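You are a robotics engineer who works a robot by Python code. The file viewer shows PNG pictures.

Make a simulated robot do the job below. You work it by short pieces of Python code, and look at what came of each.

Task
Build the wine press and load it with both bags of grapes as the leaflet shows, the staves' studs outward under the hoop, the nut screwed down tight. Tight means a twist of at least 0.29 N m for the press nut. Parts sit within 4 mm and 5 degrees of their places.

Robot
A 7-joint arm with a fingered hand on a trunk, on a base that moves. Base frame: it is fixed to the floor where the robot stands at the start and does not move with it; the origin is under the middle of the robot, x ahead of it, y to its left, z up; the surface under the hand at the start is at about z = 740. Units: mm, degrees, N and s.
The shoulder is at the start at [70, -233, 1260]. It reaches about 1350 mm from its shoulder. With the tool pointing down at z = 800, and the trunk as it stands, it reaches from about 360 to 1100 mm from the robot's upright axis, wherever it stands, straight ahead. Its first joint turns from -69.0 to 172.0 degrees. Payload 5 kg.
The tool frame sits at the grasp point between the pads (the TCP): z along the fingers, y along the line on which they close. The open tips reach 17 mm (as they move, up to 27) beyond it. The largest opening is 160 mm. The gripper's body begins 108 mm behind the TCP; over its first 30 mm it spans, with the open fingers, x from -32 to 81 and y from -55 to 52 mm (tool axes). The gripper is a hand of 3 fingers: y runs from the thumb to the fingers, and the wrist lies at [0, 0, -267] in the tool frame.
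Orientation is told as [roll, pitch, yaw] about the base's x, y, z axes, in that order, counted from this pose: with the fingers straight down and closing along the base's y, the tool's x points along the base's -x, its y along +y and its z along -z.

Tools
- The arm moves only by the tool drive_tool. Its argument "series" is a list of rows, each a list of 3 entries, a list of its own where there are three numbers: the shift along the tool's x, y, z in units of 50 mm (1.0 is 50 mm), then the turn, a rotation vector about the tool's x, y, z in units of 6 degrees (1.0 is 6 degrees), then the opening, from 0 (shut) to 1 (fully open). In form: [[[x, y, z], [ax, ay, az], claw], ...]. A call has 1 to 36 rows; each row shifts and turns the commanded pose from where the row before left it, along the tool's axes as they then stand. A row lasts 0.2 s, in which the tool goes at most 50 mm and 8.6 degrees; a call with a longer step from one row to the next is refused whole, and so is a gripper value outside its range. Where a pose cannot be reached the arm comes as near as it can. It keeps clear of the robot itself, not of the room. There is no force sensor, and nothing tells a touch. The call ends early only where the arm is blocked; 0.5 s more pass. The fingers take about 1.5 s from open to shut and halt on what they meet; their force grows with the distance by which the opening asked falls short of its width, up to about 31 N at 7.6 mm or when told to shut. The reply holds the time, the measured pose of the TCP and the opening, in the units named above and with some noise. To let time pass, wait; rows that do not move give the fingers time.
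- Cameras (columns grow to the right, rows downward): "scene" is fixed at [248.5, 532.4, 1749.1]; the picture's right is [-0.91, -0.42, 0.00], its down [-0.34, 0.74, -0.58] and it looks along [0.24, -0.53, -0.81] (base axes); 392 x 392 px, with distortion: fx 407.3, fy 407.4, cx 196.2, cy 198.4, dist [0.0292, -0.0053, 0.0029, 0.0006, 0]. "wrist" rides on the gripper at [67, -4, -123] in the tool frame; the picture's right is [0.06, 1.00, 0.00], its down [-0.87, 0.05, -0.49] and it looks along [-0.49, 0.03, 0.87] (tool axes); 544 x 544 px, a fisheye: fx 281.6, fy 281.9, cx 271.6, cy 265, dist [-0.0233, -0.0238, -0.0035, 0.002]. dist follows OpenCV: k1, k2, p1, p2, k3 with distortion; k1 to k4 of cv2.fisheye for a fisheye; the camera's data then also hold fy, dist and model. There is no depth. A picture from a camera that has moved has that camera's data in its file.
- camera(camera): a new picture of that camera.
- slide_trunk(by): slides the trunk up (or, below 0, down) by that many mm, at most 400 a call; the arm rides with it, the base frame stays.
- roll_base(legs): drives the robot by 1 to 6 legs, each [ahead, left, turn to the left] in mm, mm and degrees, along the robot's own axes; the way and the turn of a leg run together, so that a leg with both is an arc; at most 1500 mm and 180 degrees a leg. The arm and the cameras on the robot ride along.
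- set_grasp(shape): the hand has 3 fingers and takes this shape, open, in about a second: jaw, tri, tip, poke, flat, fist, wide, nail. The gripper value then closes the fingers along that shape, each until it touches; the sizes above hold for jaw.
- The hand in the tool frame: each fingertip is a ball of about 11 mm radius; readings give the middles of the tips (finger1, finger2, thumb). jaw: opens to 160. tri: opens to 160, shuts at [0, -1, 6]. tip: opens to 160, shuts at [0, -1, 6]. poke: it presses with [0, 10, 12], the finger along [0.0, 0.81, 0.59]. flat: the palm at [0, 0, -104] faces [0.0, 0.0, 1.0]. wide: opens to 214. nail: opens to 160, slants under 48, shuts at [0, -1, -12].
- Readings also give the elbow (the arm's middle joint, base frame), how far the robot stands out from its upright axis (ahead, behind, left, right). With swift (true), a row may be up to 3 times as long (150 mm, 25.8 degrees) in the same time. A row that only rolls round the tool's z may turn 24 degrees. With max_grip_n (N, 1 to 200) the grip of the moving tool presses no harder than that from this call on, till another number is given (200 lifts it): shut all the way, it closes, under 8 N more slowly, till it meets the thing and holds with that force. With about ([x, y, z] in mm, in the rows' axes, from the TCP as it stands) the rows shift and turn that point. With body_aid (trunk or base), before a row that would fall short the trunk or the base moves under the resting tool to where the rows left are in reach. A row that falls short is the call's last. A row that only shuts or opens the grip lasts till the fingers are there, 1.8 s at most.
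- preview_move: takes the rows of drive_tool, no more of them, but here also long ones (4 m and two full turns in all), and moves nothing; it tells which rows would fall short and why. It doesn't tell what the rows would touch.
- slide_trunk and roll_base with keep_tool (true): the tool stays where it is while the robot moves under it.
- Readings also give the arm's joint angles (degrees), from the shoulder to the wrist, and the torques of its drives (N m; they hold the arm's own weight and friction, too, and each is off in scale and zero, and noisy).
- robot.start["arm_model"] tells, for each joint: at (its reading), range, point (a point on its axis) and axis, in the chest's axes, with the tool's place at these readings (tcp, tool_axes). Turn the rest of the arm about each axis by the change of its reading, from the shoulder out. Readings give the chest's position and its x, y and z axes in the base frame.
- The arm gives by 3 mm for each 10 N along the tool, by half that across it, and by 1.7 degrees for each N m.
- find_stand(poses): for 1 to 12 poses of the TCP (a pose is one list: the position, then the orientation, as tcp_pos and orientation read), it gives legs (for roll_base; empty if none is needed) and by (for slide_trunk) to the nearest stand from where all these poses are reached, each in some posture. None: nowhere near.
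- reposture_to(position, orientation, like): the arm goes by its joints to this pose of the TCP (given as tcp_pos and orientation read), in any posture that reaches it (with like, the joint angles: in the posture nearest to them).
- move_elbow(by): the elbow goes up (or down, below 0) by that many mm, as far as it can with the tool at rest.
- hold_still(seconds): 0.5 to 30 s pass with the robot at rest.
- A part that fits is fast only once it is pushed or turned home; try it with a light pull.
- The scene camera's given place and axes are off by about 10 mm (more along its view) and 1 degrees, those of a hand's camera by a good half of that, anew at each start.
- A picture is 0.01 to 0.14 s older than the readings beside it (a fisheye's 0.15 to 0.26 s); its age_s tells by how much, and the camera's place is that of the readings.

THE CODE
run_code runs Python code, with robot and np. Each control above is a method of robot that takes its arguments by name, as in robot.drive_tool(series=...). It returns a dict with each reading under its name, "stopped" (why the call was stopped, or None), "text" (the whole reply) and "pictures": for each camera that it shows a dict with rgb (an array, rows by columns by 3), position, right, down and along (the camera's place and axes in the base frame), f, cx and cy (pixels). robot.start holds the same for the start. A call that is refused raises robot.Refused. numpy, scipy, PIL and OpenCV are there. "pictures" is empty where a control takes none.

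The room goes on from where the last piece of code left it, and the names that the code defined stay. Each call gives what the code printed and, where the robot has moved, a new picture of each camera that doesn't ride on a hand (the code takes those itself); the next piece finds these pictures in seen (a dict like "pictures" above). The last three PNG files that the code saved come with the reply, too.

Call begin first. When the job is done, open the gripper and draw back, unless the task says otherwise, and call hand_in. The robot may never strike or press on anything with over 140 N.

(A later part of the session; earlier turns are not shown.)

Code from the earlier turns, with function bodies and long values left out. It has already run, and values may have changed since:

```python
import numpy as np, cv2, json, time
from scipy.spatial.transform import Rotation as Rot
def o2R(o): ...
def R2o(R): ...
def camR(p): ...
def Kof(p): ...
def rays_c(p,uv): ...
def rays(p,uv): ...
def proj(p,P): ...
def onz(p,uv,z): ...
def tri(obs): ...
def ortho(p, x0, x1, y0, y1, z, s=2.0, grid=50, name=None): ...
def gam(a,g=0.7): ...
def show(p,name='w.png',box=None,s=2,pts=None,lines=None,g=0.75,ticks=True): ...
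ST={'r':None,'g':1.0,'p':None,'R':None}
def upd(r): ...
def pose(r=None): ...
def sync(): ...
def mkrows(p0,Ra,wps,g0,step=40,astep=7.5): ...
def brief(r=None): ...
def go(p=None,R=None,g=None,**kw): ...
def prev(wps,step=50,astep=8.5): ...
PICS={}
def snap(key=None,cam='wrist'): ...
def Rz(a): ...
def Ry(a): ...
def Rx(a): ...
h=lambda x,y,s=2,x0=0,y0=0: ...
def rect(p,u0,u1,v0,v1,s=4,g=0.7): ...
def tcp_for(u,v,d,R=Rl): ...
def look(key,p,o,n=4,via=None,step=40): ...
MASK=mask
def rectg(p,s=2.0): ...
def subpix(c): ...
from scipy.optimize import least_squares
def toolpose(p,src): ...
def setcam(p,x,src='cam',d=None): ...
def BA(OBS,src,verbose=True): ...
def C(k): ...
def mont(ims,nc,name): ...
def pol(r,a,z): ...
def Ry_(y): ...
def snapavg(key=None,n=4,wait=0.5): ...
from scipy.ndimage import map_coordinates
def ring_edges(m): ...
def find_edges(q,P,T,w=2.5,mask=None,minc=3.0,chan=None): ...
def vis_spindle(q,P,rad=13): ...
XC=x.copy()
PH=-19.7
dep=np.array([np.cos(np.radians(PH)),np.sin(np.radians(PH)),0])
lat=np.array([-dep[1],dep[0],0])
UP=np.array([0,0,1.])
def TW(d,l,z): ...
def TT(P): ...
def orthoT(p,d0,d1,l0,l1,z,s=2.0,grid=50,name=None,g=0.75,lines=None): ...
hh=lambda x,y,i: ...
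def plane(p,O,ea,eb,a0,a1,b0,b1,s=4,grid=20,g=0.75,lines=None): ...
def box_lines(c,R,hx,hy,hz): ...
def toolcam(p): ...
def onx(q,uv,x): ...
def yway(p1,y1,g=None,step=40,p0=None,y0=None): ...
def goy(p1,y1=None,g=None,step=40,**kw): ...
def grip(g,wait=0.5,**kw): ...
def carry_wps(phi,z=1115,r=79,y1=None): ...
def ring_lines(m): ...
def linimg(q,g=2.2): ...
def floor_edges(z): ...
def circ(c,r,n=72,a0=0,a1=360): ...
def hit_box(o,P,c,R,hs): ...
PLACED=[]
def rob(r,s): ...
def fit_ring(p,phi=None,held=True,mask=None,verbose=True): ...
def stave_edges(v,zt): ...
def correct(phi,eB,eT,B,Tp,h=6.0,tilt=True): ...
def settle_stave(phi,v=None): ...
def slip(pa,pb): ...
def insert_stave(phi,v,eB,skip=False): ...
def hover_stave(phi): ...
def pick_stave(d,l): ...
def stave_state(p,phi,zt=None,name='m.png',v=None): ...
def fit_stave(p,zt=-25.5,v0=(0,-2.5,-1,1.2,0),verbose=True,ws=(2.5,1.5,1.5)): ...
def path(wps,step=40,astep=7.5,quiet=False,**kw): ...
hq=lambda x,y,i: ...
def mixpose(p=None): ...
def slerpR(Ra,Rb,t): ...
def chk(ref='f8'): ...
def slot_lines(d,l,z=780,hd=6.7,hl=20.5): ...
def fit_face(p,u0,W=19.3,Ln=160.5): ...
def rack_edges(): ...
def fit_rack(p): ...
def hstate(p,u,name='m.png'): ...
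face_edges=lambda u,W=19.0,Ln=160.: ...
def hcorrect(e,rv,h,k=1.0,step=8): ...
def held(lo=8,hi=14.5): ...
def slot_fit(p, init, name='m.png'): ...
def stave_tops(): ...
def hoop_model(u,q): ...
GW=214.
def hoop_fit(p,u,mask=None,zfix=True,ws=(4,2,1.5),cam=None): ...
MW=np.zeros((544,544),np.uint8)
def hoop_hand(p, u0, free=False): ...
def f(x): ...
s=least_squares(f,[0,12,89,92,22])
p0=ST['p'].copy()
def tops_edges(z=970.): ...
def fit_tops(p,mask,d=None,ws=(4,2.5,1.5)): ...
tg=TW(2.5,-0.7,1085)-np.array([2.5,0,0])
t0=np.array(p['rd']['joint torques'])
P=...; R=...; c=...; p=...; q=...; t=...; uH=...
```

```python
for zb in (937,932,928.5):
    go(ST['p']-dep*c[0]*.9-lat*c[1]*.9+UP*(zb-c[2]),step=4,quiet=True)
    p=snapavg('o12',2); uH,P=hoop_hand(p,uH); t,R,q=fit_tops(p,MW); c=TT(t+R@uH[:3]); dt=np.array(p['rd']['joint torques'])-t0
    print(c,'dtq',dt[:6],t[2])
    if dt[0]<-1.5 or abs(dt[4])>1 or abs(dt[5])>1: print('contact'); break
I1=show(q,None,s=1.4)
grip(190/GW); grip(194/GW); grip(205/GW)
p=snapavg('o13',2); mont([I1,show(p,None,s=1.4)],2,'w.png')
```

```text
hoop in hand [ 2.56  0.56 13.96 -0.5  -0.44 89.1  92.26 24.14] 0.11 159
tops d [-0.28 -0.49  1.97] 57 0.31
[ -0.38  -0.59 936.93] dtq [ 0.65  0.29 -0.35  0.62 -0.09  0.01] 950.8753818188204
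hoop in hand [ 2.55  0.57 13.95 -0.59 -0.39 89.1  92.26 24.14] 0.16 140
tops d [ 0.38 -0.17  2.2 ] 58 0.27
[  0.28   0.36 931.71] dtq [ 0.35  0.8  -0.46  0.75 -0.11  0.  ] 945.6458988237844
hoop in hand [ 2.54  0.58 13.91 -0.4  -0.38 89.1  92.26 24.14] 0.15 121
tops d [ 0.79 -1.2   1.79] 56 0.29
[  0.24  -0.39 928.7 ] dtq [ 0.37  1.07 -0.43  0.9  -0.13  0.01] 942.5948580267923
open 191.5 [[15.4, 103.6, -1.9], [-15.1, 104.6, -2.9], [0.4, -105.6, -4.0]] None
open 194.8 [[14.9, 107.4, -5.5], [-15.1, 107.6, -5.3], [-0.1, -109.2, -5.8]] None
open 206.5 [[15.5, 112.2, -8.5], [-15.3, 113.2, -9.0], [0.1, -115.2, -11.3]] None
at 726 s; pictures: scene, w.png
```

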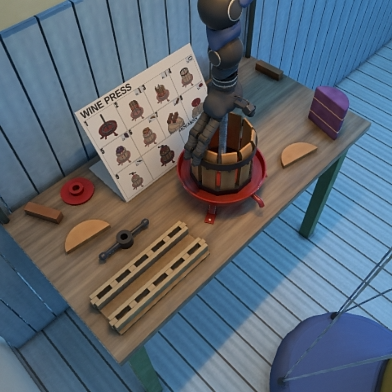

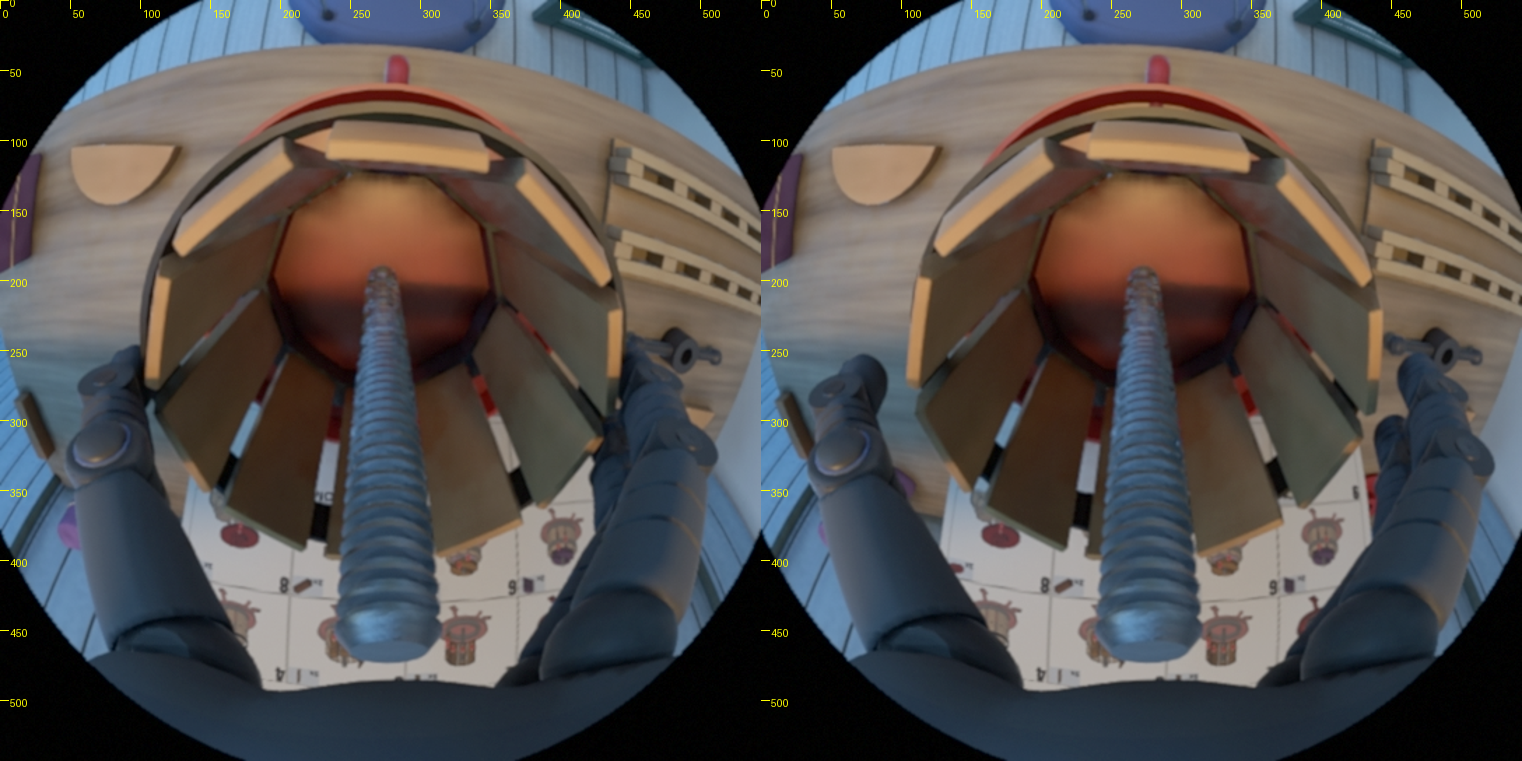

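```python
go(TW(0,0,1085),step=20)
r=upd(robot.set_grasp(shape='jaw')); ST['g']=1.0
goy(TW(0,-200,1060),70.3); goy(TW(0,-230,930),70.3); snapavg('q0')
goy(TW(0,-330,1010),70.3); goy(TW(-60,-400,1000),70.3); snapavg('q1'); brief()
goy(TW(-20,-450,990),-19.7); snapavg('q2'); brief()
mont([show(C(k),None,s=1.5) for k in ('q0','q1','q2')]+[show(C('q0'),None,box=(170,250,374,454),s=4)],2,'m.png')
```

```text
at [ 531.5 -192.2 1084.1] err [-0.62 -1.52 -0.9 ] aerr [-0.12  0.26  0.3 ] open 206.5 q [102.9, 42.9, -116.0, 122.2, -70.8, -0.9, 96.0]
at [ 465.8 -380.  1058.1] err [ 1.1  -1.03 -1.9 ] aerr [0.16 0.16 0.3 ] open 159.6 q [107.7, 64.4, -125.8, 126.1, -69.7, -5.4, -12.6]
at [ 455.3 -409.6  929.1] err [ 0.71 -2.38 -0.9 ] aerr [0.1  0.28 0.2 ] open 159.6 q [95.1, 64.6, -127.5, 119.1, -59.8, -13.4, -20.7]
at [ 423.9 -504.2 1007.6] err [ 3.02 -2.83 -2.4 ] aerr [-0.12  0.26  0.2 ] open 159.6 q [101.9, 78.5, -123.5, 121.4, -70.2, -9.5, -30.4]
at [ 344.7 -548.2  998.1] err [ 3.91 -1.16 -1.9 ] aerr [-0.15  0.16  0.2 ] open 159.6 q [100.4, 89.9, -122.3, 125.2, -72.1, -12.8, -37.6]
t 736.2 pos [344.2, -549.5, 998.2] ori [0.1, 0.3, 70.4] open 159.6 q [100.5, 89.9, -122.2, 125.2, -72.2, -12.8, -37.5] stopped None
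at [ 365.2 -609.8  989.5] err [ 3.6 -2.2 -0.5] aerr [-0.22  0.29  0.1 ] open 159.6 q [94.5, 90.8, -115.8, 117.4, -71.4, -10.2, 44.1]
t 739.4 pos [365.8, -610.3, 989.3] ori [-0.4, 0.1, -19.4] open 159.6 q [94.4, 90.8, -115.9, 117.4, -71.3, -10.2, 44.0] stopped None
at 739 s; pictures: scene, m.png
```

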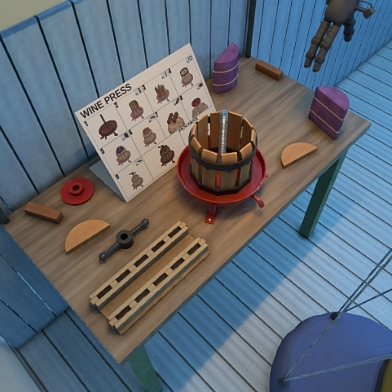

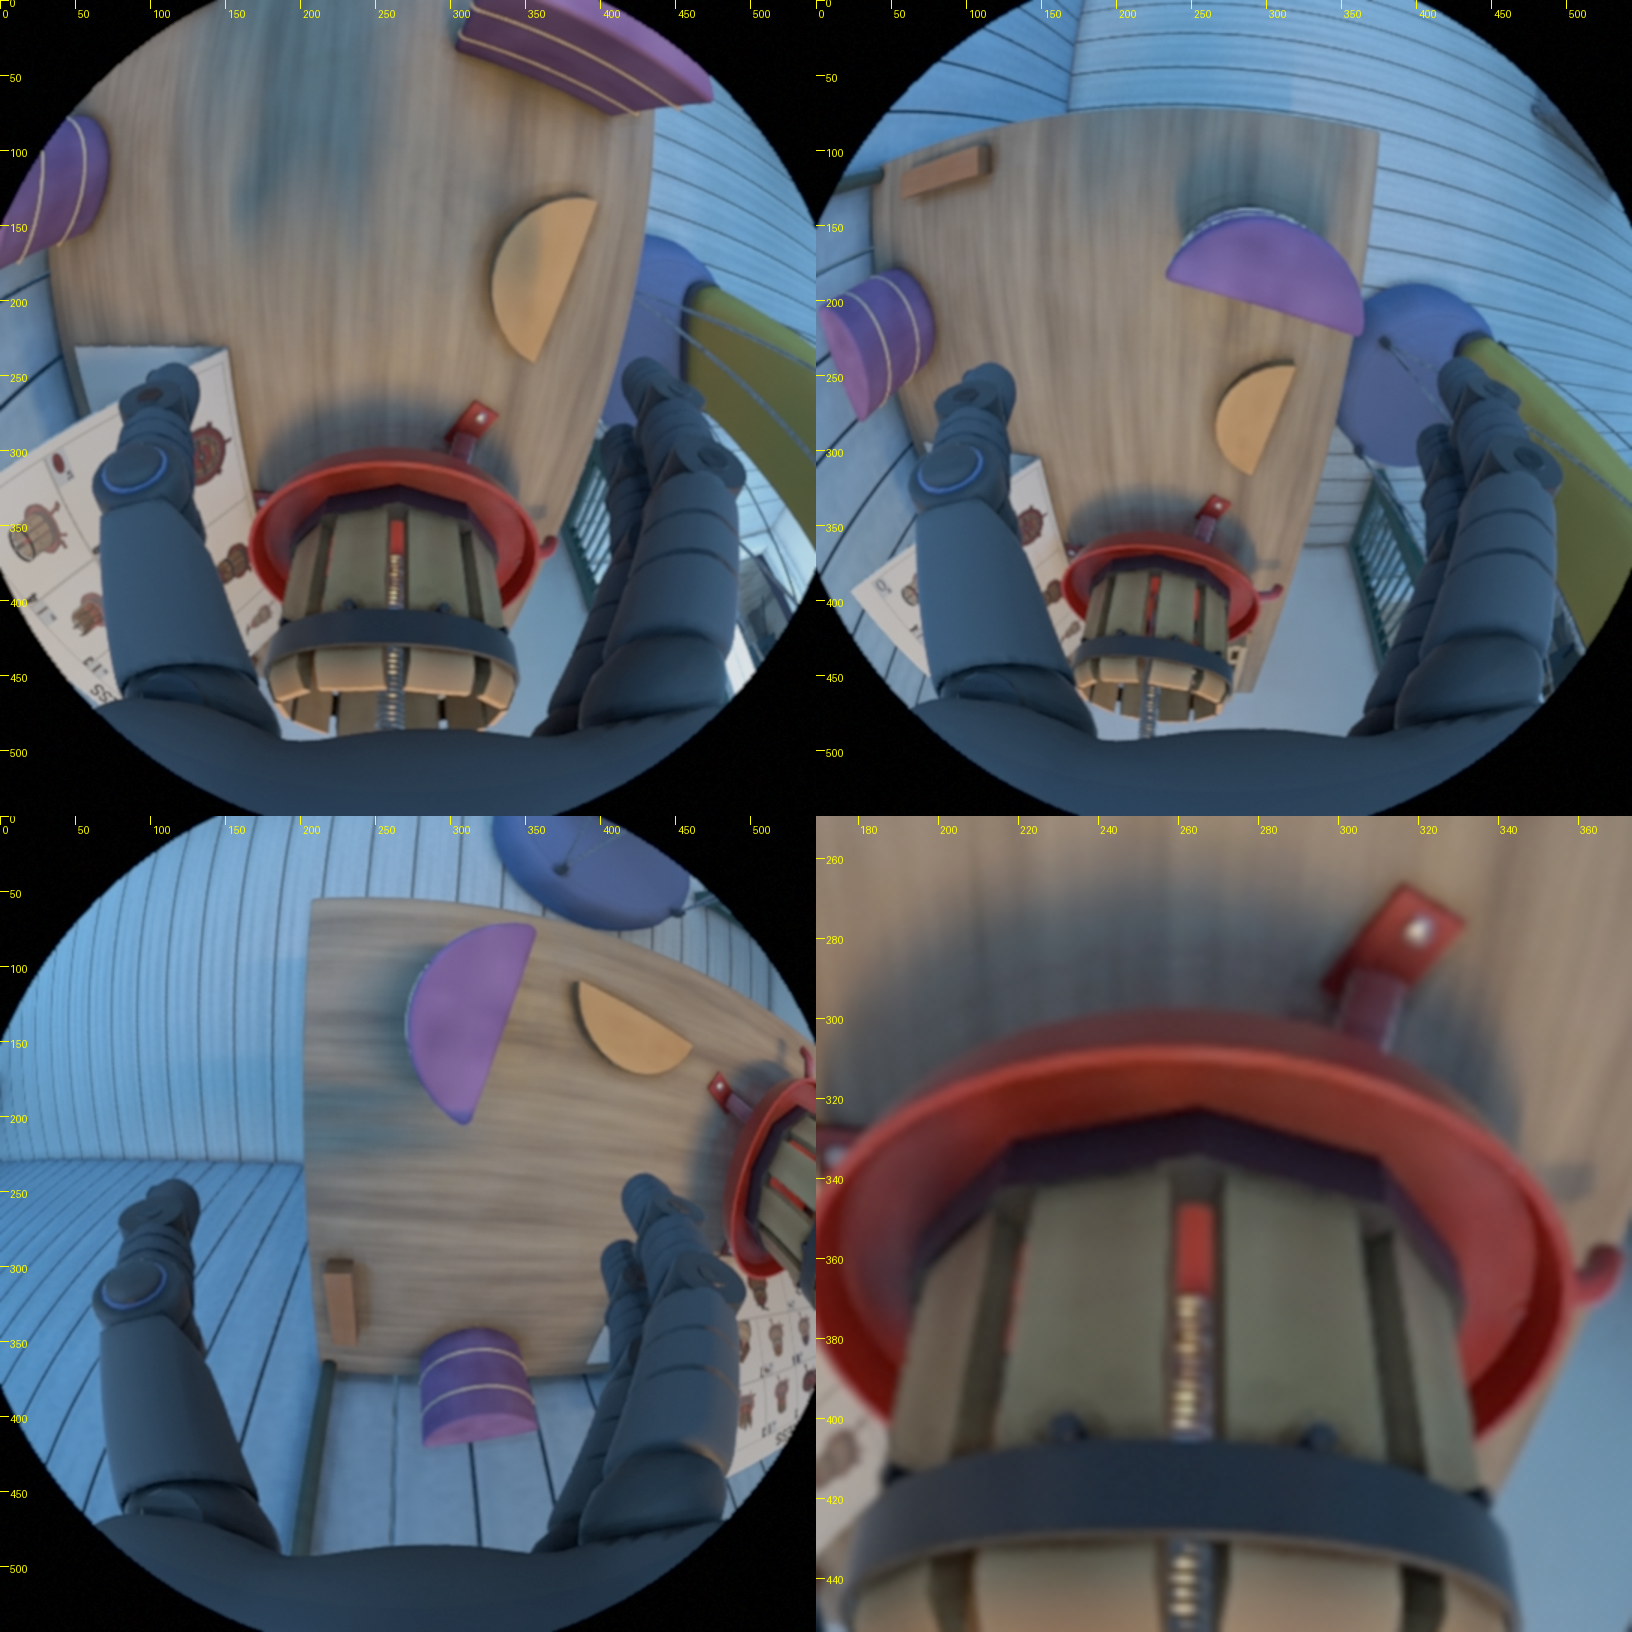

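```python
def D_edges(u,n=26,m=12):
    cx,cy,z,th,R,c=u; a0=np.degrees(np.arccos(c/R))-7; a=np.radians(np.linspace(-a0,a0,n)); hl=np.sqrt(R*R-c*c)-8
    P=np.r_[np.c_[R*np.cos(a),R*np.sin(a),0*a],np.c_[np.full(m,c),np.linspace(-hl,hl,m),np.zeros(m)]]
    T=np.r_[np.c_[-np.sin(a),np.cos(a),0*a],np.tile([0,1.,0],(m,1))]; Q=Rz(th)
    return P@Q.T+[cx,cy,z],T@Q.T
def D_line(u):
    cx,cy,z,th,R,c=u; a0=np.arccos(c/R); a=np.linspace(-a0,a0,30); P=np.c_[R*np.cos(a),R*np.sin(a),0*a]; P=np.r_[P,np.linspace(P[-1],P[0],10)]
    return P@Rz(th).T+[cx,cy,z]
def D_init(A,B,M,R=69,c=13):
    mid=(A+B)/2; n=np.cross(UP,B-A); n/=np.linalg.norm(n); n*=np.sign((M-mid)@n); C0=mid-c*n
    return np.array([C0[0],C0[1],mid[2],np.degrees(np.arctan2(n[1],n[0])),R,c])
def D_fit(keys,u,fix=(),ws=(4,2.5,1.5),mask=None):
    u=u.copy(); u0=u.copy(); dd=np.zeros((len(keys),3)); pw=np.array([.01,.01,.05,.01,.05,.05]); pw[list(fix)]=30
    for w in ws:
        EO=[]
        for i,k in enumerate(keys):
            q=setcam(PICS[k],XC,'mix',np.r_[dd[i],0,0,0]); P,T=D_edges(u); EO.append(find_edges(q,P,T,w,MASK if mask is None else mask,6,chan=linimg(q))[:3])
        def f(x):
            P=D_edges(x[:6])[0]; r=[rob(np.sum((proj(setcam(PICS[k],XC,'mix',np.r_[x[6+3*i:9+3*i],0,0,0]),P)-EO[i][0])*EO[i][1],1)[EO[i][2]],.5) for i,k in enumerate(keys)]
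            return np.r_[np.concatenate(r),x[6:]*0.8,(x[:6]-u0)*pw]
        s=least_squares(f,np.r_[u,dd.ravel()]); u=s.x[:6]; dd=s.x[6:].reshape(-1,3)
    print('D',u,TT([u[0],u[1],u[2]]),'th-table',round(u[3]-PH,1),'med',np.median(np.abs(s.fun)).round(2),[int(e[2].sum()) for e in EO]); return u
A,e1=tri([(C('q1'),hh(1166,278,1)),(C('q2'),hh(468,1126,2))]); B,e2=tri([(C('q1'),hh(1363,337,1)),(C('q2'),hh(536,926,2))]); print(TT(A),TT(B),e1,e2)
M=onz(C('q1'),hh(1270,216,1),A[2])[0]
BAG1=D_fit(['q1','q2','b2','b3','b4'],D_init(A,B,M))
A,e1=tri([(C('q0'),hh(597,202,0)),(C('q2'),hh(581,982,2))]); B,e2=tri([(C('q0'),hh(533,362,0)),(C('q2'),hh(691,1047,2))]); print(TT(A),TT(B),e1,e2)
M=onz(C('q0'),hh(495,270,0),A[2])[0]
BRD1=D_fit(['q0','q1','q2','b2','b3','b4'],D_init(A,B,M))
mont([orthoT(C(k),-190,-10,-510,-370,BAG1[2],s=4,grid=20,lines=[TT(D_line(BAG1))[:,:2]]) for k in ('q1','q2')]+[orthoT(C('q0'),-190,-10,-330,-190,BRD1[2],s=4,grid=20,lines=[TT(D_line(BRD1))[:,:2]])],3,'m.png')
```

```text
[ -20.77 -418.69  881.05] [-141.84 -393.29  886.64] [0.4, 0.4] [0.1, 0.1]
D [ 317.96 -536.14  876.73 -122.3    67.27    4.06] [ -85.17 -397.43  876.73] th-table -102.6 med 0.23 [29, 21, 20, 26, 25]
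[-129.37 -313.33  760.5 ] [ -99.4  -181.72  759.85] [0.3, 0.3] [0.6, 0.6]
D [ 329.11 -377.57  759.64  -32.01   69.     12.33] [-128.13 -244.39  759.64] th-table -12.3 med 0.08 [38, 38, 38, 38, 38, 38]
at 739 s; pictures: m.png
```

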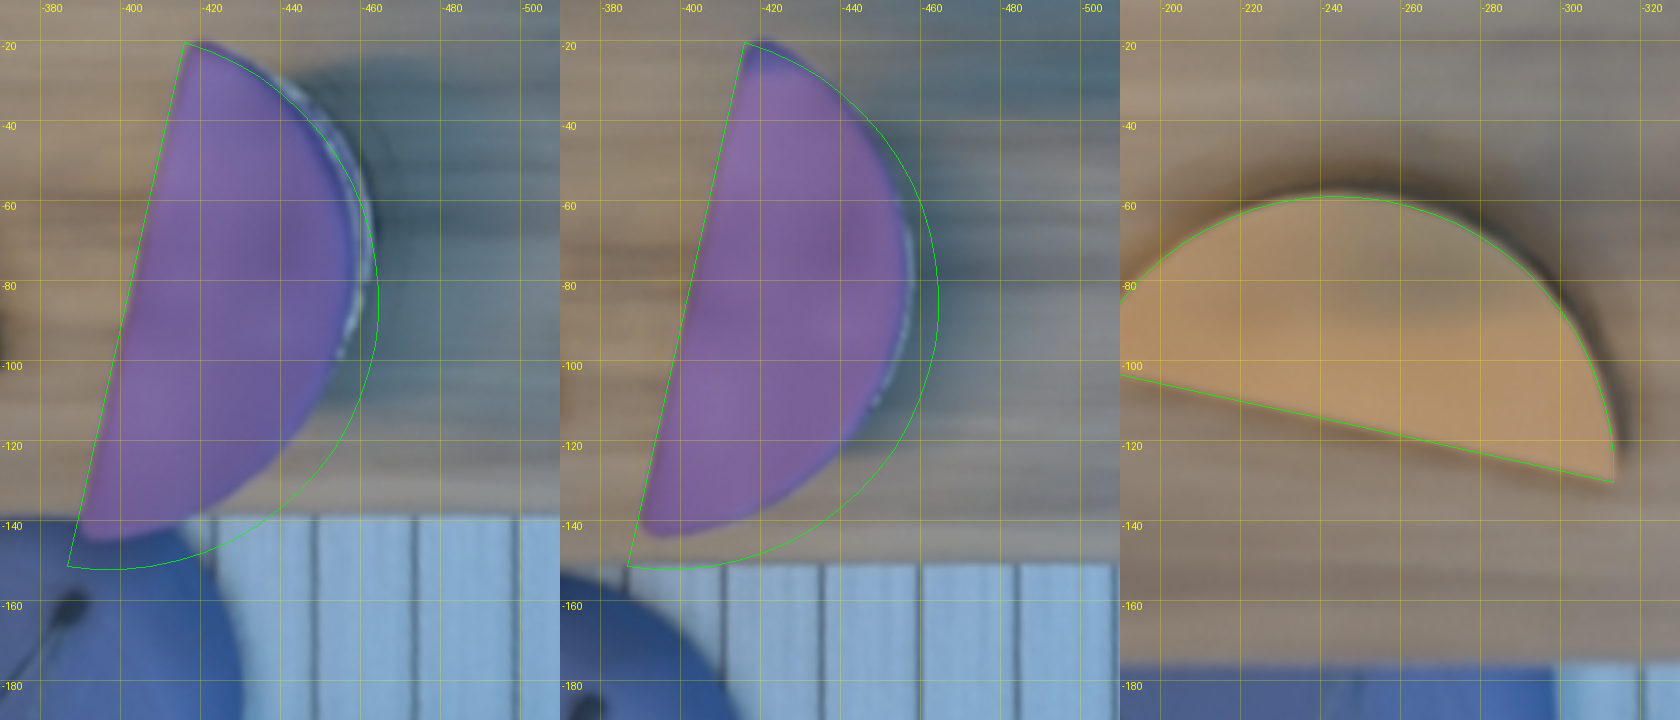

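```python
def purple(q):
    L=linimg(q); s=L.sum(-1)+10; return 300*(L[...,0]+L[...,2]-2*L[...,1])/s
def Dsil(u,q,z0):
    # silhouette of the upright prism: top edge where the side faces away, bottom edge where it faces the camera
    P,T=D_edges(u); N=np.cross(T,UP); N[26:]*=-1; f=((q['position']-P)*N).sum(1)>0; P=P.copy(); P[f,2]=z0; return P,T,f
def bag_fit(keys,u,fix=(),ws=(5,3,2),mask=None):
    u=u.copy(); u0=u.copy(); dd=np.zeros((len(keys),3)); pw=np.array([.01,.01,.05,.01,.05,.05]); pw[list(fix)]=30
    for w in ws:
        EO=[]
        for i,k in enumerate(keys):
            q=setcam(PICS[k],XC,'mix',np.r_[dd[i],0,0,0]); P,T,fc=Dsil(u,q,740); e,n,ok,g=find_edges(q,P,T,w,MASK if mask is None else mask,5,chan=purple(q)); EO.append((e,n,ok,fc))
        def f(x):
            r=[]
            for i,k in enumerate(keys):
                P=D_edges(x[:6])[0]; P[EO[i][3],2]=741; r.append(rob(np.sum((proj(setcam(PICS[k],XC,'mix',np.r_[x[6+3*i:9+3*i],0,0,0]),P)-EO[i][0])*EO[i][1],1)[EO[i][2]],.7))
            return np.r_[np.concatenate(r),x[6:]*0.8,(x[:6]-u0)*pw]
        s=least_squares(f,np.r_[u,dd.ravel()]); u=s.x[:6]; dd=s.x[6:].reshape(-1,3)
    print('D',u,TT([u[0],u[1],u[2]]),'th-table',round(u[3]-PH,1),'med',np.median(np.abs(s.fun)).round(2),[int(e[2].sum()) for e in EO]); return u
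BAG1=bag_fit(['q1','q2','b2','b3','b4'],D_init(TW(-19,-417,883),TW(-145,-390,883),TW(-80,-450,883),66,13))
A,e1=tri([(C('b3'),hq(127,1014,2)),(C('b4'),hq(1135,1357,3)),(C('o1'),hh(342,474,0))]); B,e2=tri([(C('b3'),hq(177,1142,2)),(C('b4'),hq(1250,1340,3)),(C('o1'),hh(507,450,0))]); print(TT(A),TT(B),e1,e2)
A[2]=B[2]=BAG1[2]
BAG2=bag_fit(['b3','b4','o1','o2','o3'],D_init(A,B,TW(250,-360,883),*BAG1[4:]))
mont([orthoT(C(k),-170,10,-510,-370,BAG1[2],s=3.6,grid=20,lines=[TT(D_line(BAG1))[:,:2]]) for k in ('q1','q2','b3')]+[orthoT(C(k),200,380,-430,-290,BAG2[2],s=3.6,grid=20,lines=[TT(D_line(BAG2))[:,:2]]) for k in ('b3','o1','o3')],3,'m.png')
```

```text
D [ 326.28 -530.27  871.6  -122.35   67.78   13.71] [ -79.32 -389.1   871.6 ] th-table -102.7 med 0.21 [34, 38, 38, 38, 38]
[ 334.16 -412.25  873.09] [ 297.34 -287.5   879.53] [2.1, 3.5, 2.8] [2.5, 0.6, 3.0]
D [ 733.39 -629.8   872.03  174.98   69.52   15.16] [ 337.51 -345.57  872.03] th-table 194.7 med 0.17 [38, 38, 37, 38, 37]
at 739 s; pictures: m.png
```

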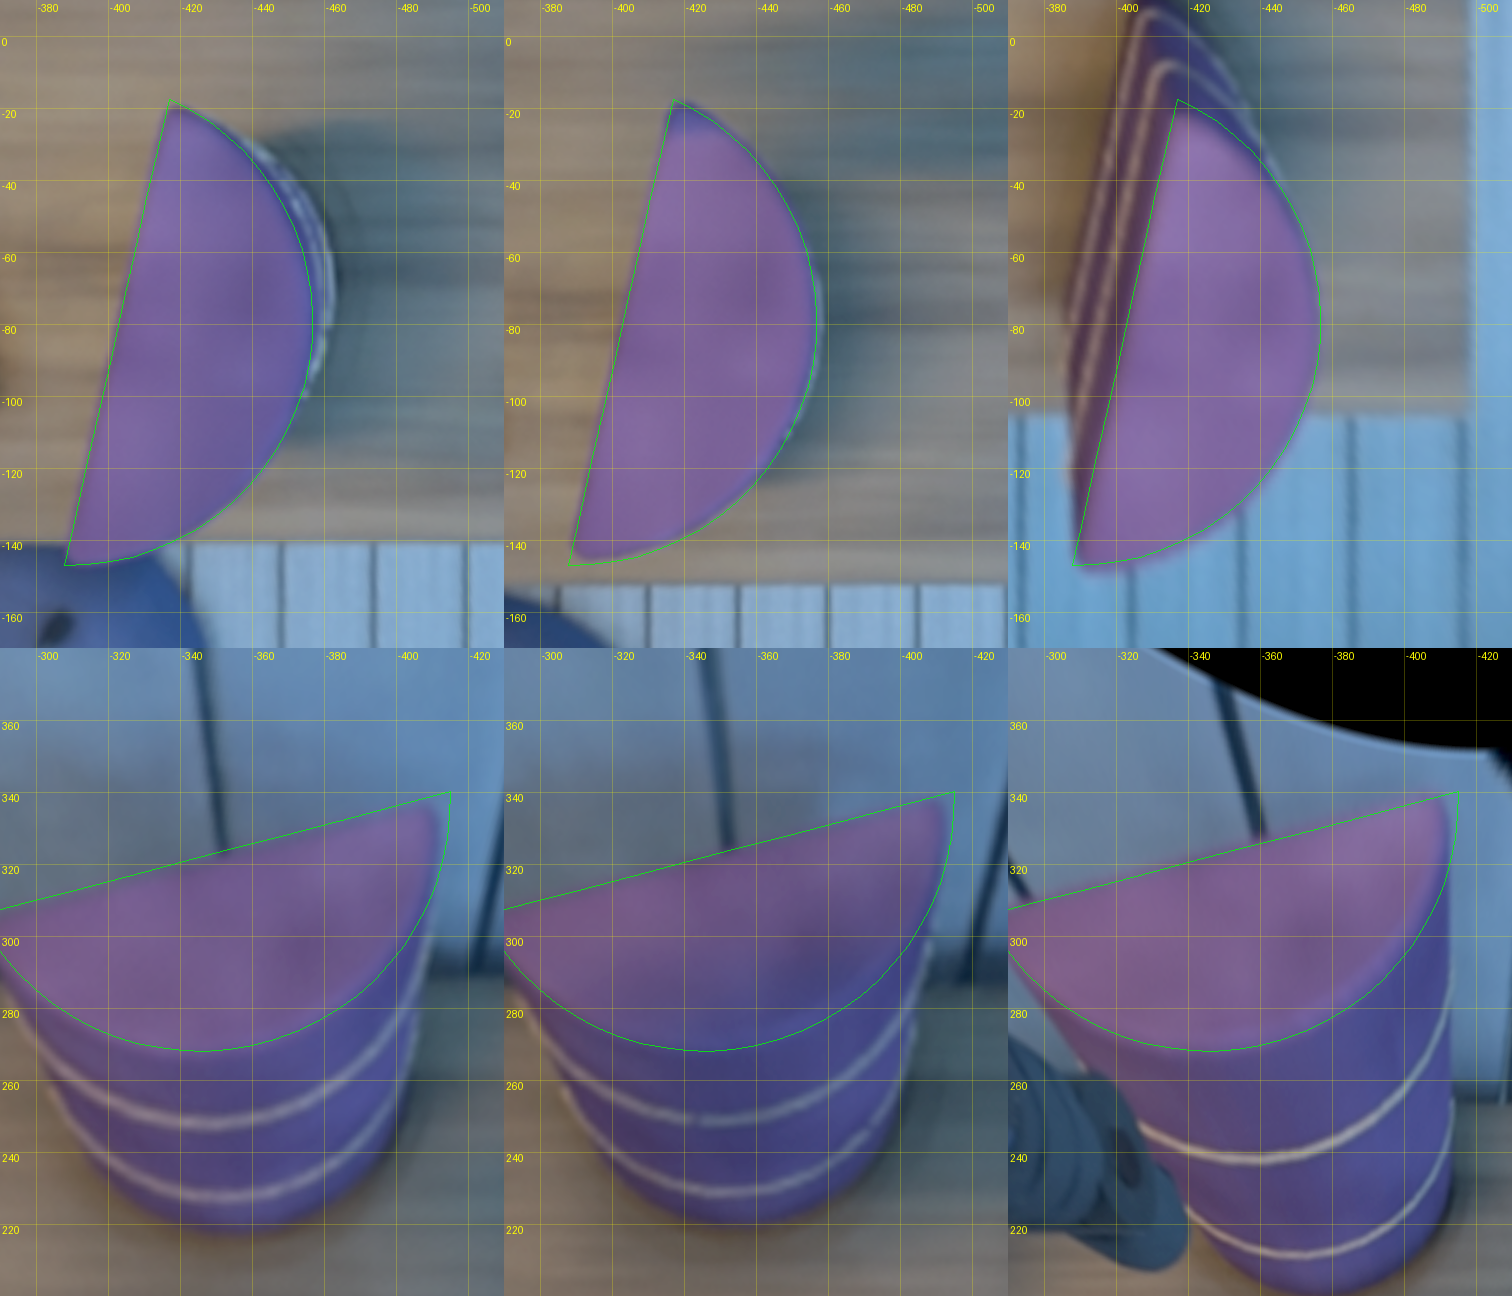

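```python
def Dpt(u,a,b,z): return np.array([u[0],u[1],z])+Rz(u[3])@[a,b,0]
def tq(n=3):
    T=[]
    for i in range(n): upd(robot.hold_still(seconds=0.5)); T.append(ST['r']['joint torques'])
    return np.mean(T,0)
def touch(zmin,step=2.0,thr=1.3,j=0):
    t0=tq(2)
    while ST['p'][2]>zmin:
        go(ST['p']-UP*step,quiet=True); p=snapavg('t',1); t,R=mixpose(p); dt=np.array(ST['r']['joint torques'])-t0
        print(round(ST['p'][2],1),round(t[2],1),dt[:6])
        if dt[j]<-thr or dt[2]<-thr: return t[2]
yaw1=BAG1[3]-90+360
goy(Dpt(BAG1,40,0,960),yaw1,g=0.1); goy(Dpt(BAG1,40,0,906),step=15); print(ST['r']['fingertips'])
zt=touch(880); go(ST['p']+UP*40,step=15)
```

```text
at [ 307.2 -566.1  960.5] err [ 2.33 -2.04  0.5 ] aerr [-0.09  0.41  0.55] open 15.8 q [79.8, 92.6, -107.9, 124.5, -66.6, -15.3, -119.9]
at [ 308.4 -565.2  906.4] err [ 3.53 -1.14  0.4 ] aerr [-0.09  0.41  0.45] open 15.8 q [75.1, 89.6, -110.5, 120.9, -59.2, -17.7, -121.9]
[[15.0, 18.2, 6.1], [-14.2, 18.7, 6.4], [0.2, -19.4, 4.8]]
904.0 904.6 [ 0.25 -0.1   0.07  0.22  0.01 -0.01]
902.0 902.0 [-0.19  0.28  0.13 -0.23  0.02  0.  ]
900.0 900.2 [-0.1   0.38 -0.09  0.04  0.04  0.01]
898.0 897.9 [-0.13  0.59 -0.18 -0.08  0.16 -0.03]
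896.0 895.9 [0.21 0.41 0.02 0.12 0.05 0.01]
894.0 895.1 [ 0.39  1.13 -0.02  0.3   0.14  0.  ]
892.0 893.4 [-0.68  1.13 -1.32 -0.58  0.07 -0.05]
at [ 307.8 -565.7  933.7] err [ 2.93 -1.64  1.7 ] aerr [-0.15  0.33  0.25] open 15.6 q [75.7, 91.2, -107.5, 122.8, -62.8, -16.7, -120.8]
at 756 s; pictures: scene
```

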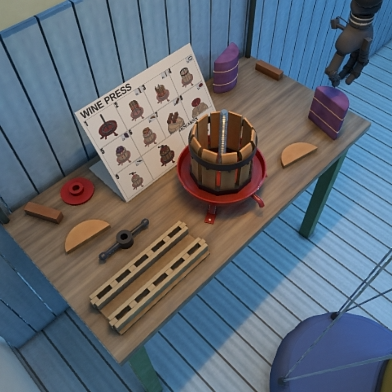

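```python
BAG1[2]=872
goy(Dpt(BAG1,38,25,940),g=0.5); p=snapavg('u0')
MJ=np.zeros((544,544),np.uint8); cv2.circle(MJ,(272,265),285,255,-1); MJ[225:,:200]=0; MJ[225:,345:]=0; MJ[470:]=0
u=bag_fit(['u0'],BAG1,fix=(2,4,5),mask=MJ); t,R=mixpose(p); off=t-ST['p']; print(off)
goy(Dpt(u,38,25,871.5)-off,u[3]-90+360,step=12)
p=snapavg('u1'); t,R=mixpose(p); print(t-Dpt(u,38,25,871.5),ST['r']['fingertips'])
BAG1u=u
show(C(p),'w.png',lines=[D_line(u)])
```

```text
at [ 330.4 -577.8  942.5] err [ 3.34 -2.05  2.5 ] aerr [0.01 0.58 0.15] open 68.7 q [76.4, 90.3, -105.8, 120.5, -64.6, -14.6, -121.4]
D [ 327.14 -530.48  872.   -122.36   67.78   13.71] [ -78.44 -389.01  872.  ] th-table -102.7 med 0.19 [35]
[ 2.83 -2.    2.15]
at [ 327.8 -573.5  871.6] err [2.71 0.45 2.25] aerr [-0.04  0.5   0.26] open 79.7 q [70.2, 86.3, -108.7, 116.0, -55.5, -17.3, -123.8]
[ 0.46  1.6  -1.8 ] [[13.8, 48.8, 5.5], [-14.8, 51.0, 6.5], [0.4, -52.1, 4.6]]
at 759 s; pictures: scene, w.png
```

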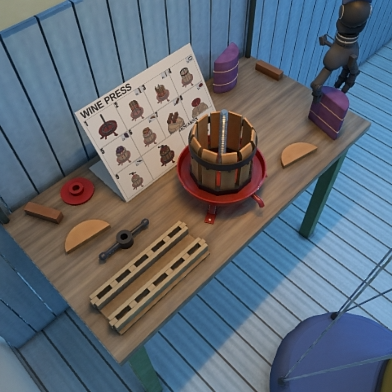

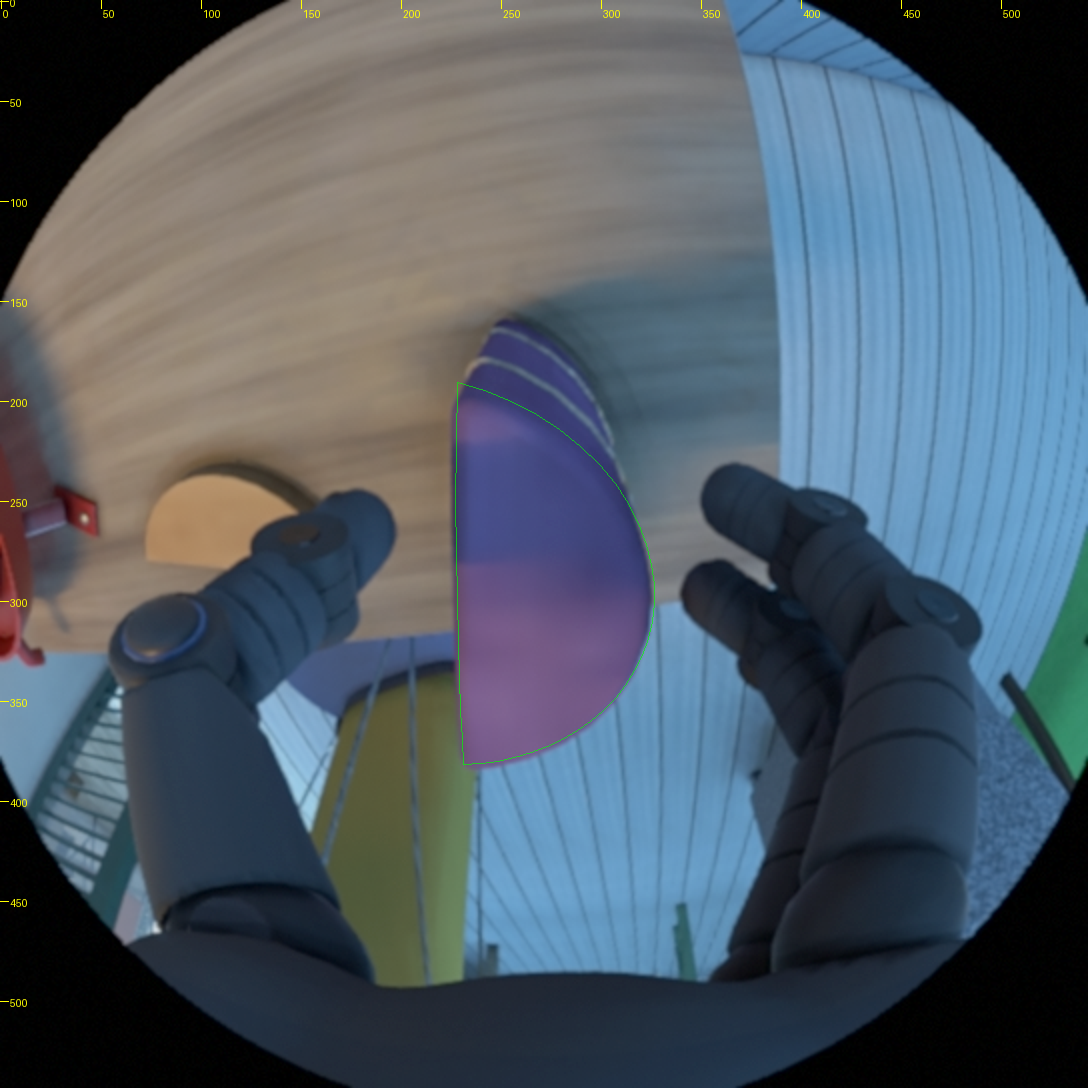

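```python
ims=[]
for o in (62,55,49,44):
    grip(o/160); p=snapavg('u2',1); ims.append(show(C(p),None,box=(160,140,400,400),s=2.5,lines=[D_line(u)]))
mont(ims,2,'w.png')
```

```text
open 61.4 [[14.8, 40.8, 6.3], [-15.4, 40.9, 5.8], [-0.5, -42.8, 5.0]] None
open 56.1 [[15.4, 37.4, 6.2], [-15.4, 38.7, 6.2], [-0.1, -40.3, 4.4]] None
open 48.0 [[14.7, 32.5, 5.7], [-15.5, 37.1, 7.2], [0.0, -35.2, 4.6]] None
open 44.6 [[15.7, 30.1, 5.7], [-15.2, 37.5, 7.1], [-0.3, -33.7, 5.0]] None
at 767 s; pictures: scene, w.png
```

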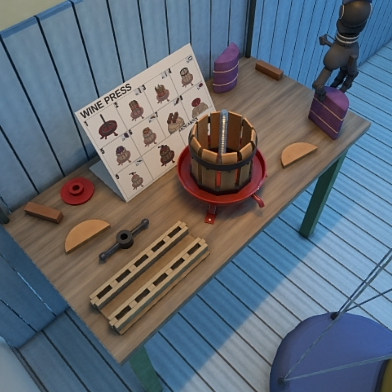

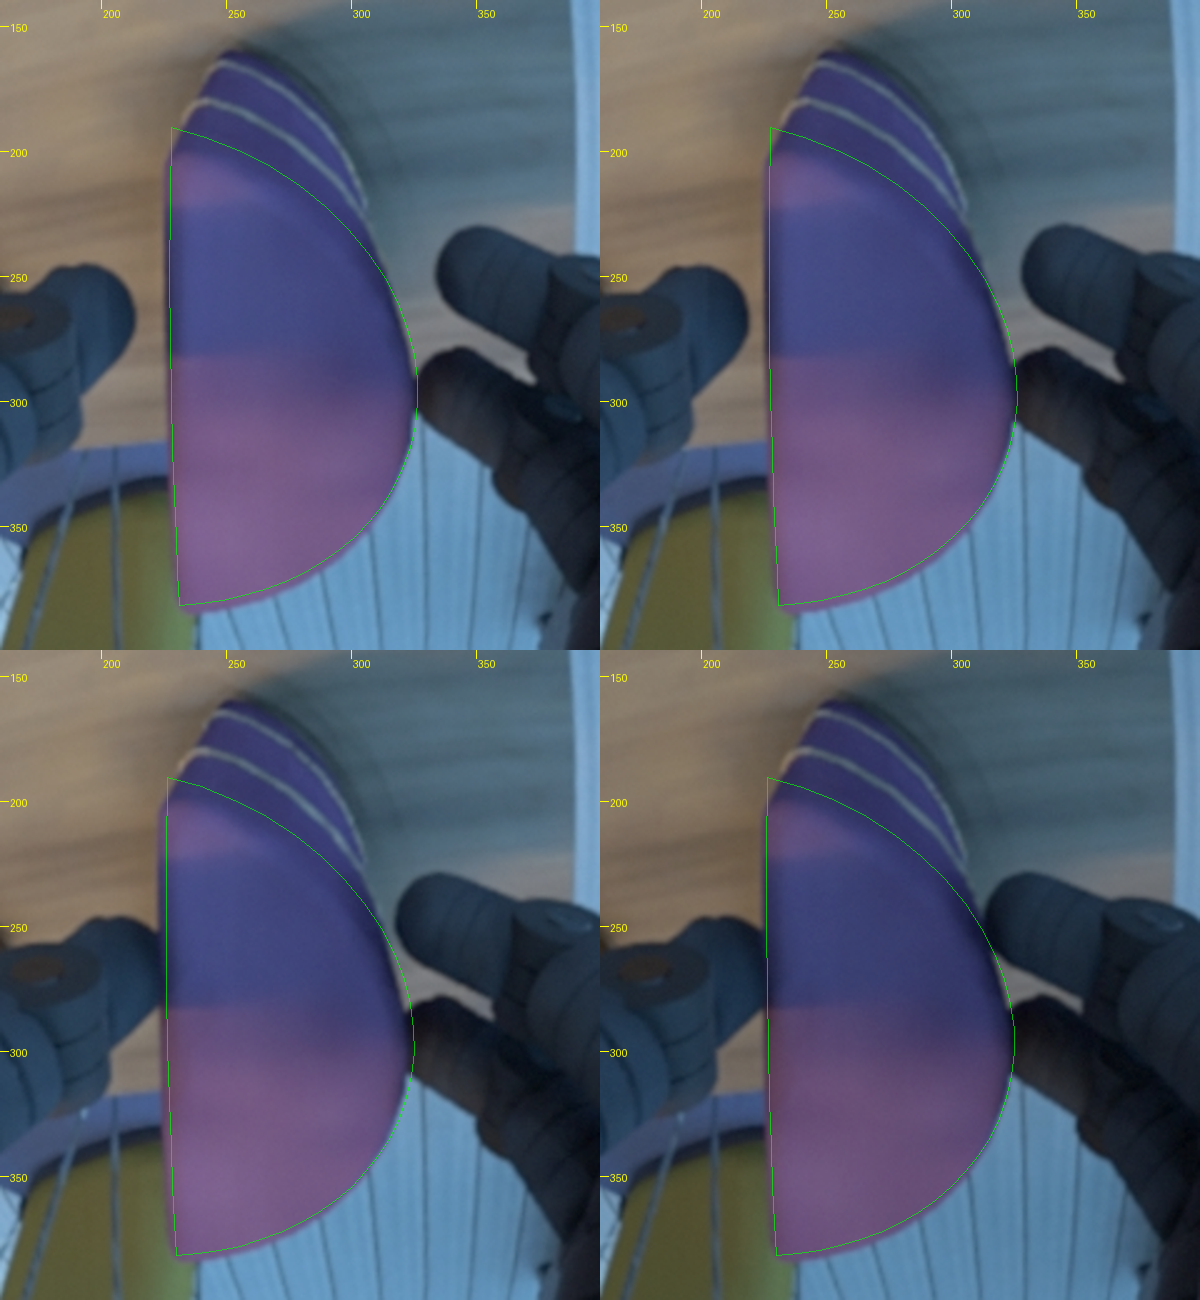

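```python
for o in (40,36): grip(o/160)
t0=tq(2); p=snapavg('u3',2); I1=show(p,None,box=(160,140,400,400),s=2.5)
go(ST['p']+UP*12,step=4,quiet=True); t1=tq(2); print(t1-t0,ST['r']['opening'],ST['r']['fingertips'])
p=snapavg('u4',2); mont([I1,show(p,None,box=(160,140,400,400),s=2.5)],2,'w.png')
```

```text
open 42.6 [[15.6, 27.2, 5.3], [-15.2, 37.5, 7.1], [-0.3, -33.3, 5.3]] None
open 42.2 [[15.1, 25.9, 4.8], [-15.2, 36.6, 7.4], [0.2, -32.3, 4.0]] None
[ 0.96  0.98  3.38  0.18 -0.42 -0.12 -0.17] 41.7 [[15.1, 25.9, 4.8], [-15.2, 36.6, 7.4], [0.2, -32.3, 4.0]]
at 773 s; pictures: scene, w.png
```

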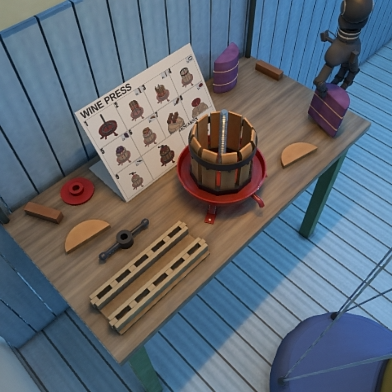

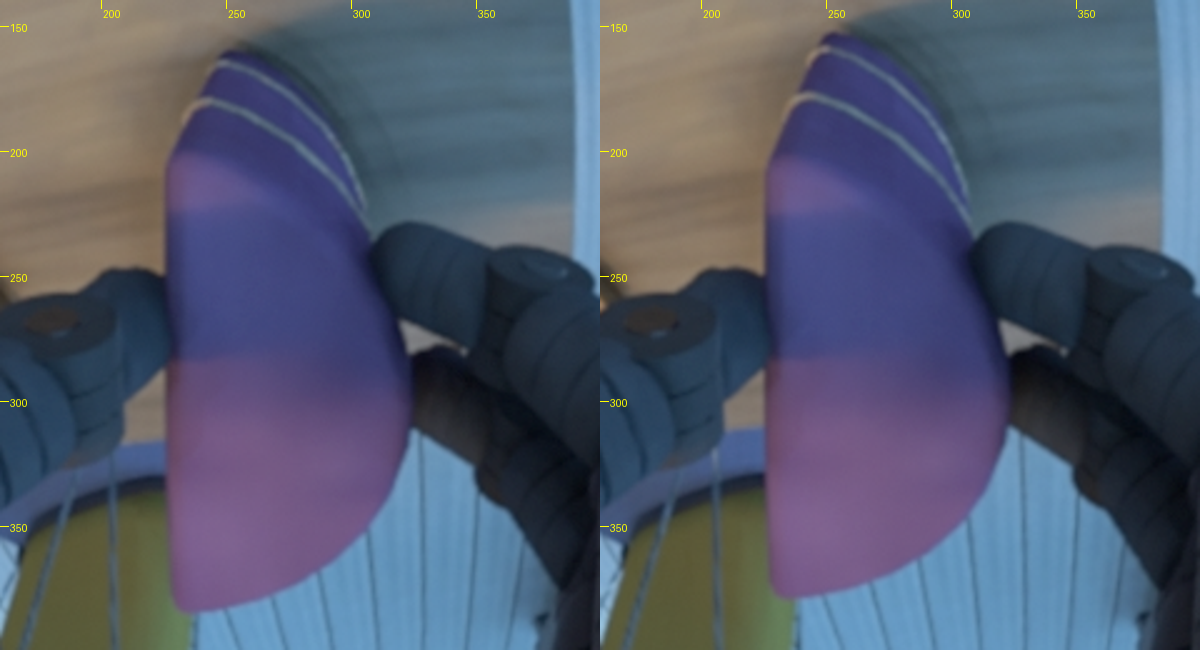

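```python
from scipy.spatial import ConvexHull
def bag_cloud(R=68.3,c=13.2,H=136.,r=4.0):
    # rounded D prism; local axes: a (flat to arc), b (along the chord), z up, origin at the circle's centre on the bottom
    Ri=R-r; ci=c+r; a0=np.arccos(ci/Ri); hl=Ri*np.sin(a0); pts=[]
    out=[((Ri*np.cos(a),Ri*np.sin(a)),a) for a in np.linspace(-a0,a0,60)]
    out+=[((ci,hl),a) for a in np.linspace(a0,np.pi,8)]+[((ci,b),np.pi) for b in np.linspace(hl,-hl,40)]+[((ci,-hl),a) for a in np.linspace(np.pi,2*np.pi-a0,8)]
    for (x,y),a in out:
        n=np.array([np.cos(a),np.sin(a),0])
        for e in np.radians([0,30,60,90]):
            pts.append([x,y,H-r]+r*(n*np.cos(e)+UP*np.sin(e))); pts.append([x,y,r]+r*(n*np.cos(e)-UP*np.sin(e)))
        for z in np.linspace(r,H-r,24)[1:-1]: pts.append([x,y,z]+r*n)
    return np.array(pts)
BC=bag_cloud()
QB=np.array([[0,1,0],[1,0,0],[0,0,-1.]])   # local (a,b,z) -> tool
def bag_T(x):
    Q=Rot.from_rotvec(x[3:6],degrees=True).as_matrix()@QB; return x[:3]-Q@[0,0,136.],Q     # x[:3]: circle centre on the top face
def sil_points(q,P):
    uv=proj(q,P); cen=uv.mean(0); hull=ConvexHull(uv); poly=uv[hull.vertices]
    # keep for each direction from the centre the farthest point
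    ang=np.arctan2(*(uv-cen).T[::-1]); rad=np.linalg.norm(uv-cen,axis=1); b=((ang+np.pi)/(2*np.pi)*90).astype(int)%90
    idx=np.array([np.where(b==k)[0][rad[b==k].argmax()] for k in range(90) if (b==k).any()])
    S=uv[idx]; Tn=np.roll(S,-1,0)-np.roll(S,1,0); Tn/=np.linalg.norm(Tn,axis=1)[:,None]; return idx,S,np.c_[Tn[:,1],-Tn[:,0]]
def edge_on(S,N,img,w,sign=-1):
    s=np.arange(-w-0.75,w+0.76,0.25); pp=S[:,None,:]+s[None,:,None]*N[:,None,:]
    prof=map_coordinates(img,[pp[...,1],pp[...,0]],order=1,mode='nearest'); g=sign*(prof[:,4:]-prof[:,:-4]); ss=s[2:-2]; i=g.argmax(1)
    return S+ss[i][:,None]*N,(i>0)&(i<len(ss)-1),g.max(1)
def bag_hand(p,x0,ws=(6,4,2.5,2),name=None,mask=None,prior=(.05,.05,.1,.05,.05,.05)):
    q=toolcam(p); L=linimg(p); img=cv2.GaussianBlur(300*(L[...,0]+L[...,2]-2*L[...,1])/(L.sum(-1)+25),(0,0),0.7); x=np.array(x0,float); x0=x.copy()
    for w in ws:
        o,Q=bag_T(x); idx,S,N=sil_points(q,o+BC@Q.T); e,ok,g=edge_on(S,N,img,w); ok&=g>6
        ok&=~((S[:,1]>240)&(S[:,1]<300)&(S[:,0]<260))&~((S[:,1]>222)&(S[:,1]<318)&(S[:,0]>290))
        if mask is not None: ok&=mask[S[:,1].astype(int),S[:,0].astype(int)]>0
        def f(y):
            o,Q=bag_T(y); return np.r_[rob(np.sum((proj(q,o+BC[idx]@Q.T)-e)*N,1)[ok],.8),(y-x0)*prior]
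        s=least_squares(f,x); x=s.x
    o,Q=bag_T(x); print('bag top',x,'bottom',o,'n',ok.sum(),'med',np.median(np.abs(s.fun)).round(2))
    I=show(q,name,box=(180,135,380,400),s=3,pts=o+BC[idx[ok]]@Q.T); return x,I
t,R=mixpose(PICS['u1']); x00=np.r_[R.T@(Dpt(u,0,0,876)-t),0,0,0]; print(x00)
xa,I0=bag_hand(PICS['u1'],x00); xb,I1=bag_hand(PICS['u3'],xa); xc,I2=bag_hand(PICS['u4'],xb+[0,0,0,0,2,0])
go(ST['p']+UP*10,step=4,quiet=True)
for i in range(3):
    p=snapavg('u5',2,wait=2); xc,I3=bag_hand(p,xc,ws=(3,2,2)); print(ST['r']['opening'],ST['r']['fingertips'])
mont([I0,I2,I3],3,'w.png')
```

```text
[-24.36 -36.51  -6.34   0.     0.     0.  ]
bag top [-27.41 -37.6   -3.79  -0.59   0.41   0.5 ] bottom [-26.45 -36.19 132.2 ] n 48 med 0.19
bag top [-28.54 -38.02  -4.16  -0.59   0.89   1.01] bottom [-26.44 -36.61 131.82] n 49 med 0.28
bag top [-27.66 -38.37  -3.03  -0.42   3.89   1.88] bottom [-18.45 -37.22 132.65] n 50 med 0.19
bag top [-27.85 -38.47  -2.78  -0.52   3.97   1.9 ] bottom [-18.46 -37.08 132.88] n 50 med 0.22
41.8 [[14.7, 25.8, 6.2], [-15.2, 36.6, 7.4], [0.2, -32.3, 4.0]]
bag top [-27.26 -38.29  -2.79  -0.56   3.35   1.97] bottom [-19.34 -36.82 132.97] n 49 med 0.22
41.2 [[14.7, 25.8, 6.2], [-15.2, 36.6, 7.4], [0.6, -32.7, 5.2]]
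bag top [-27.54 -38.34  -2.85  -0.53   3.58   2.01] bottom [-19.08 -36.92 132.88] n 49 med 0.23
41.2 [[14.7, 25.8, 6.2], [-15.2, 36.6, 7.4], [0.6, -32.7, 5.2]]
at 780 s; pictures: scene, w.png
```

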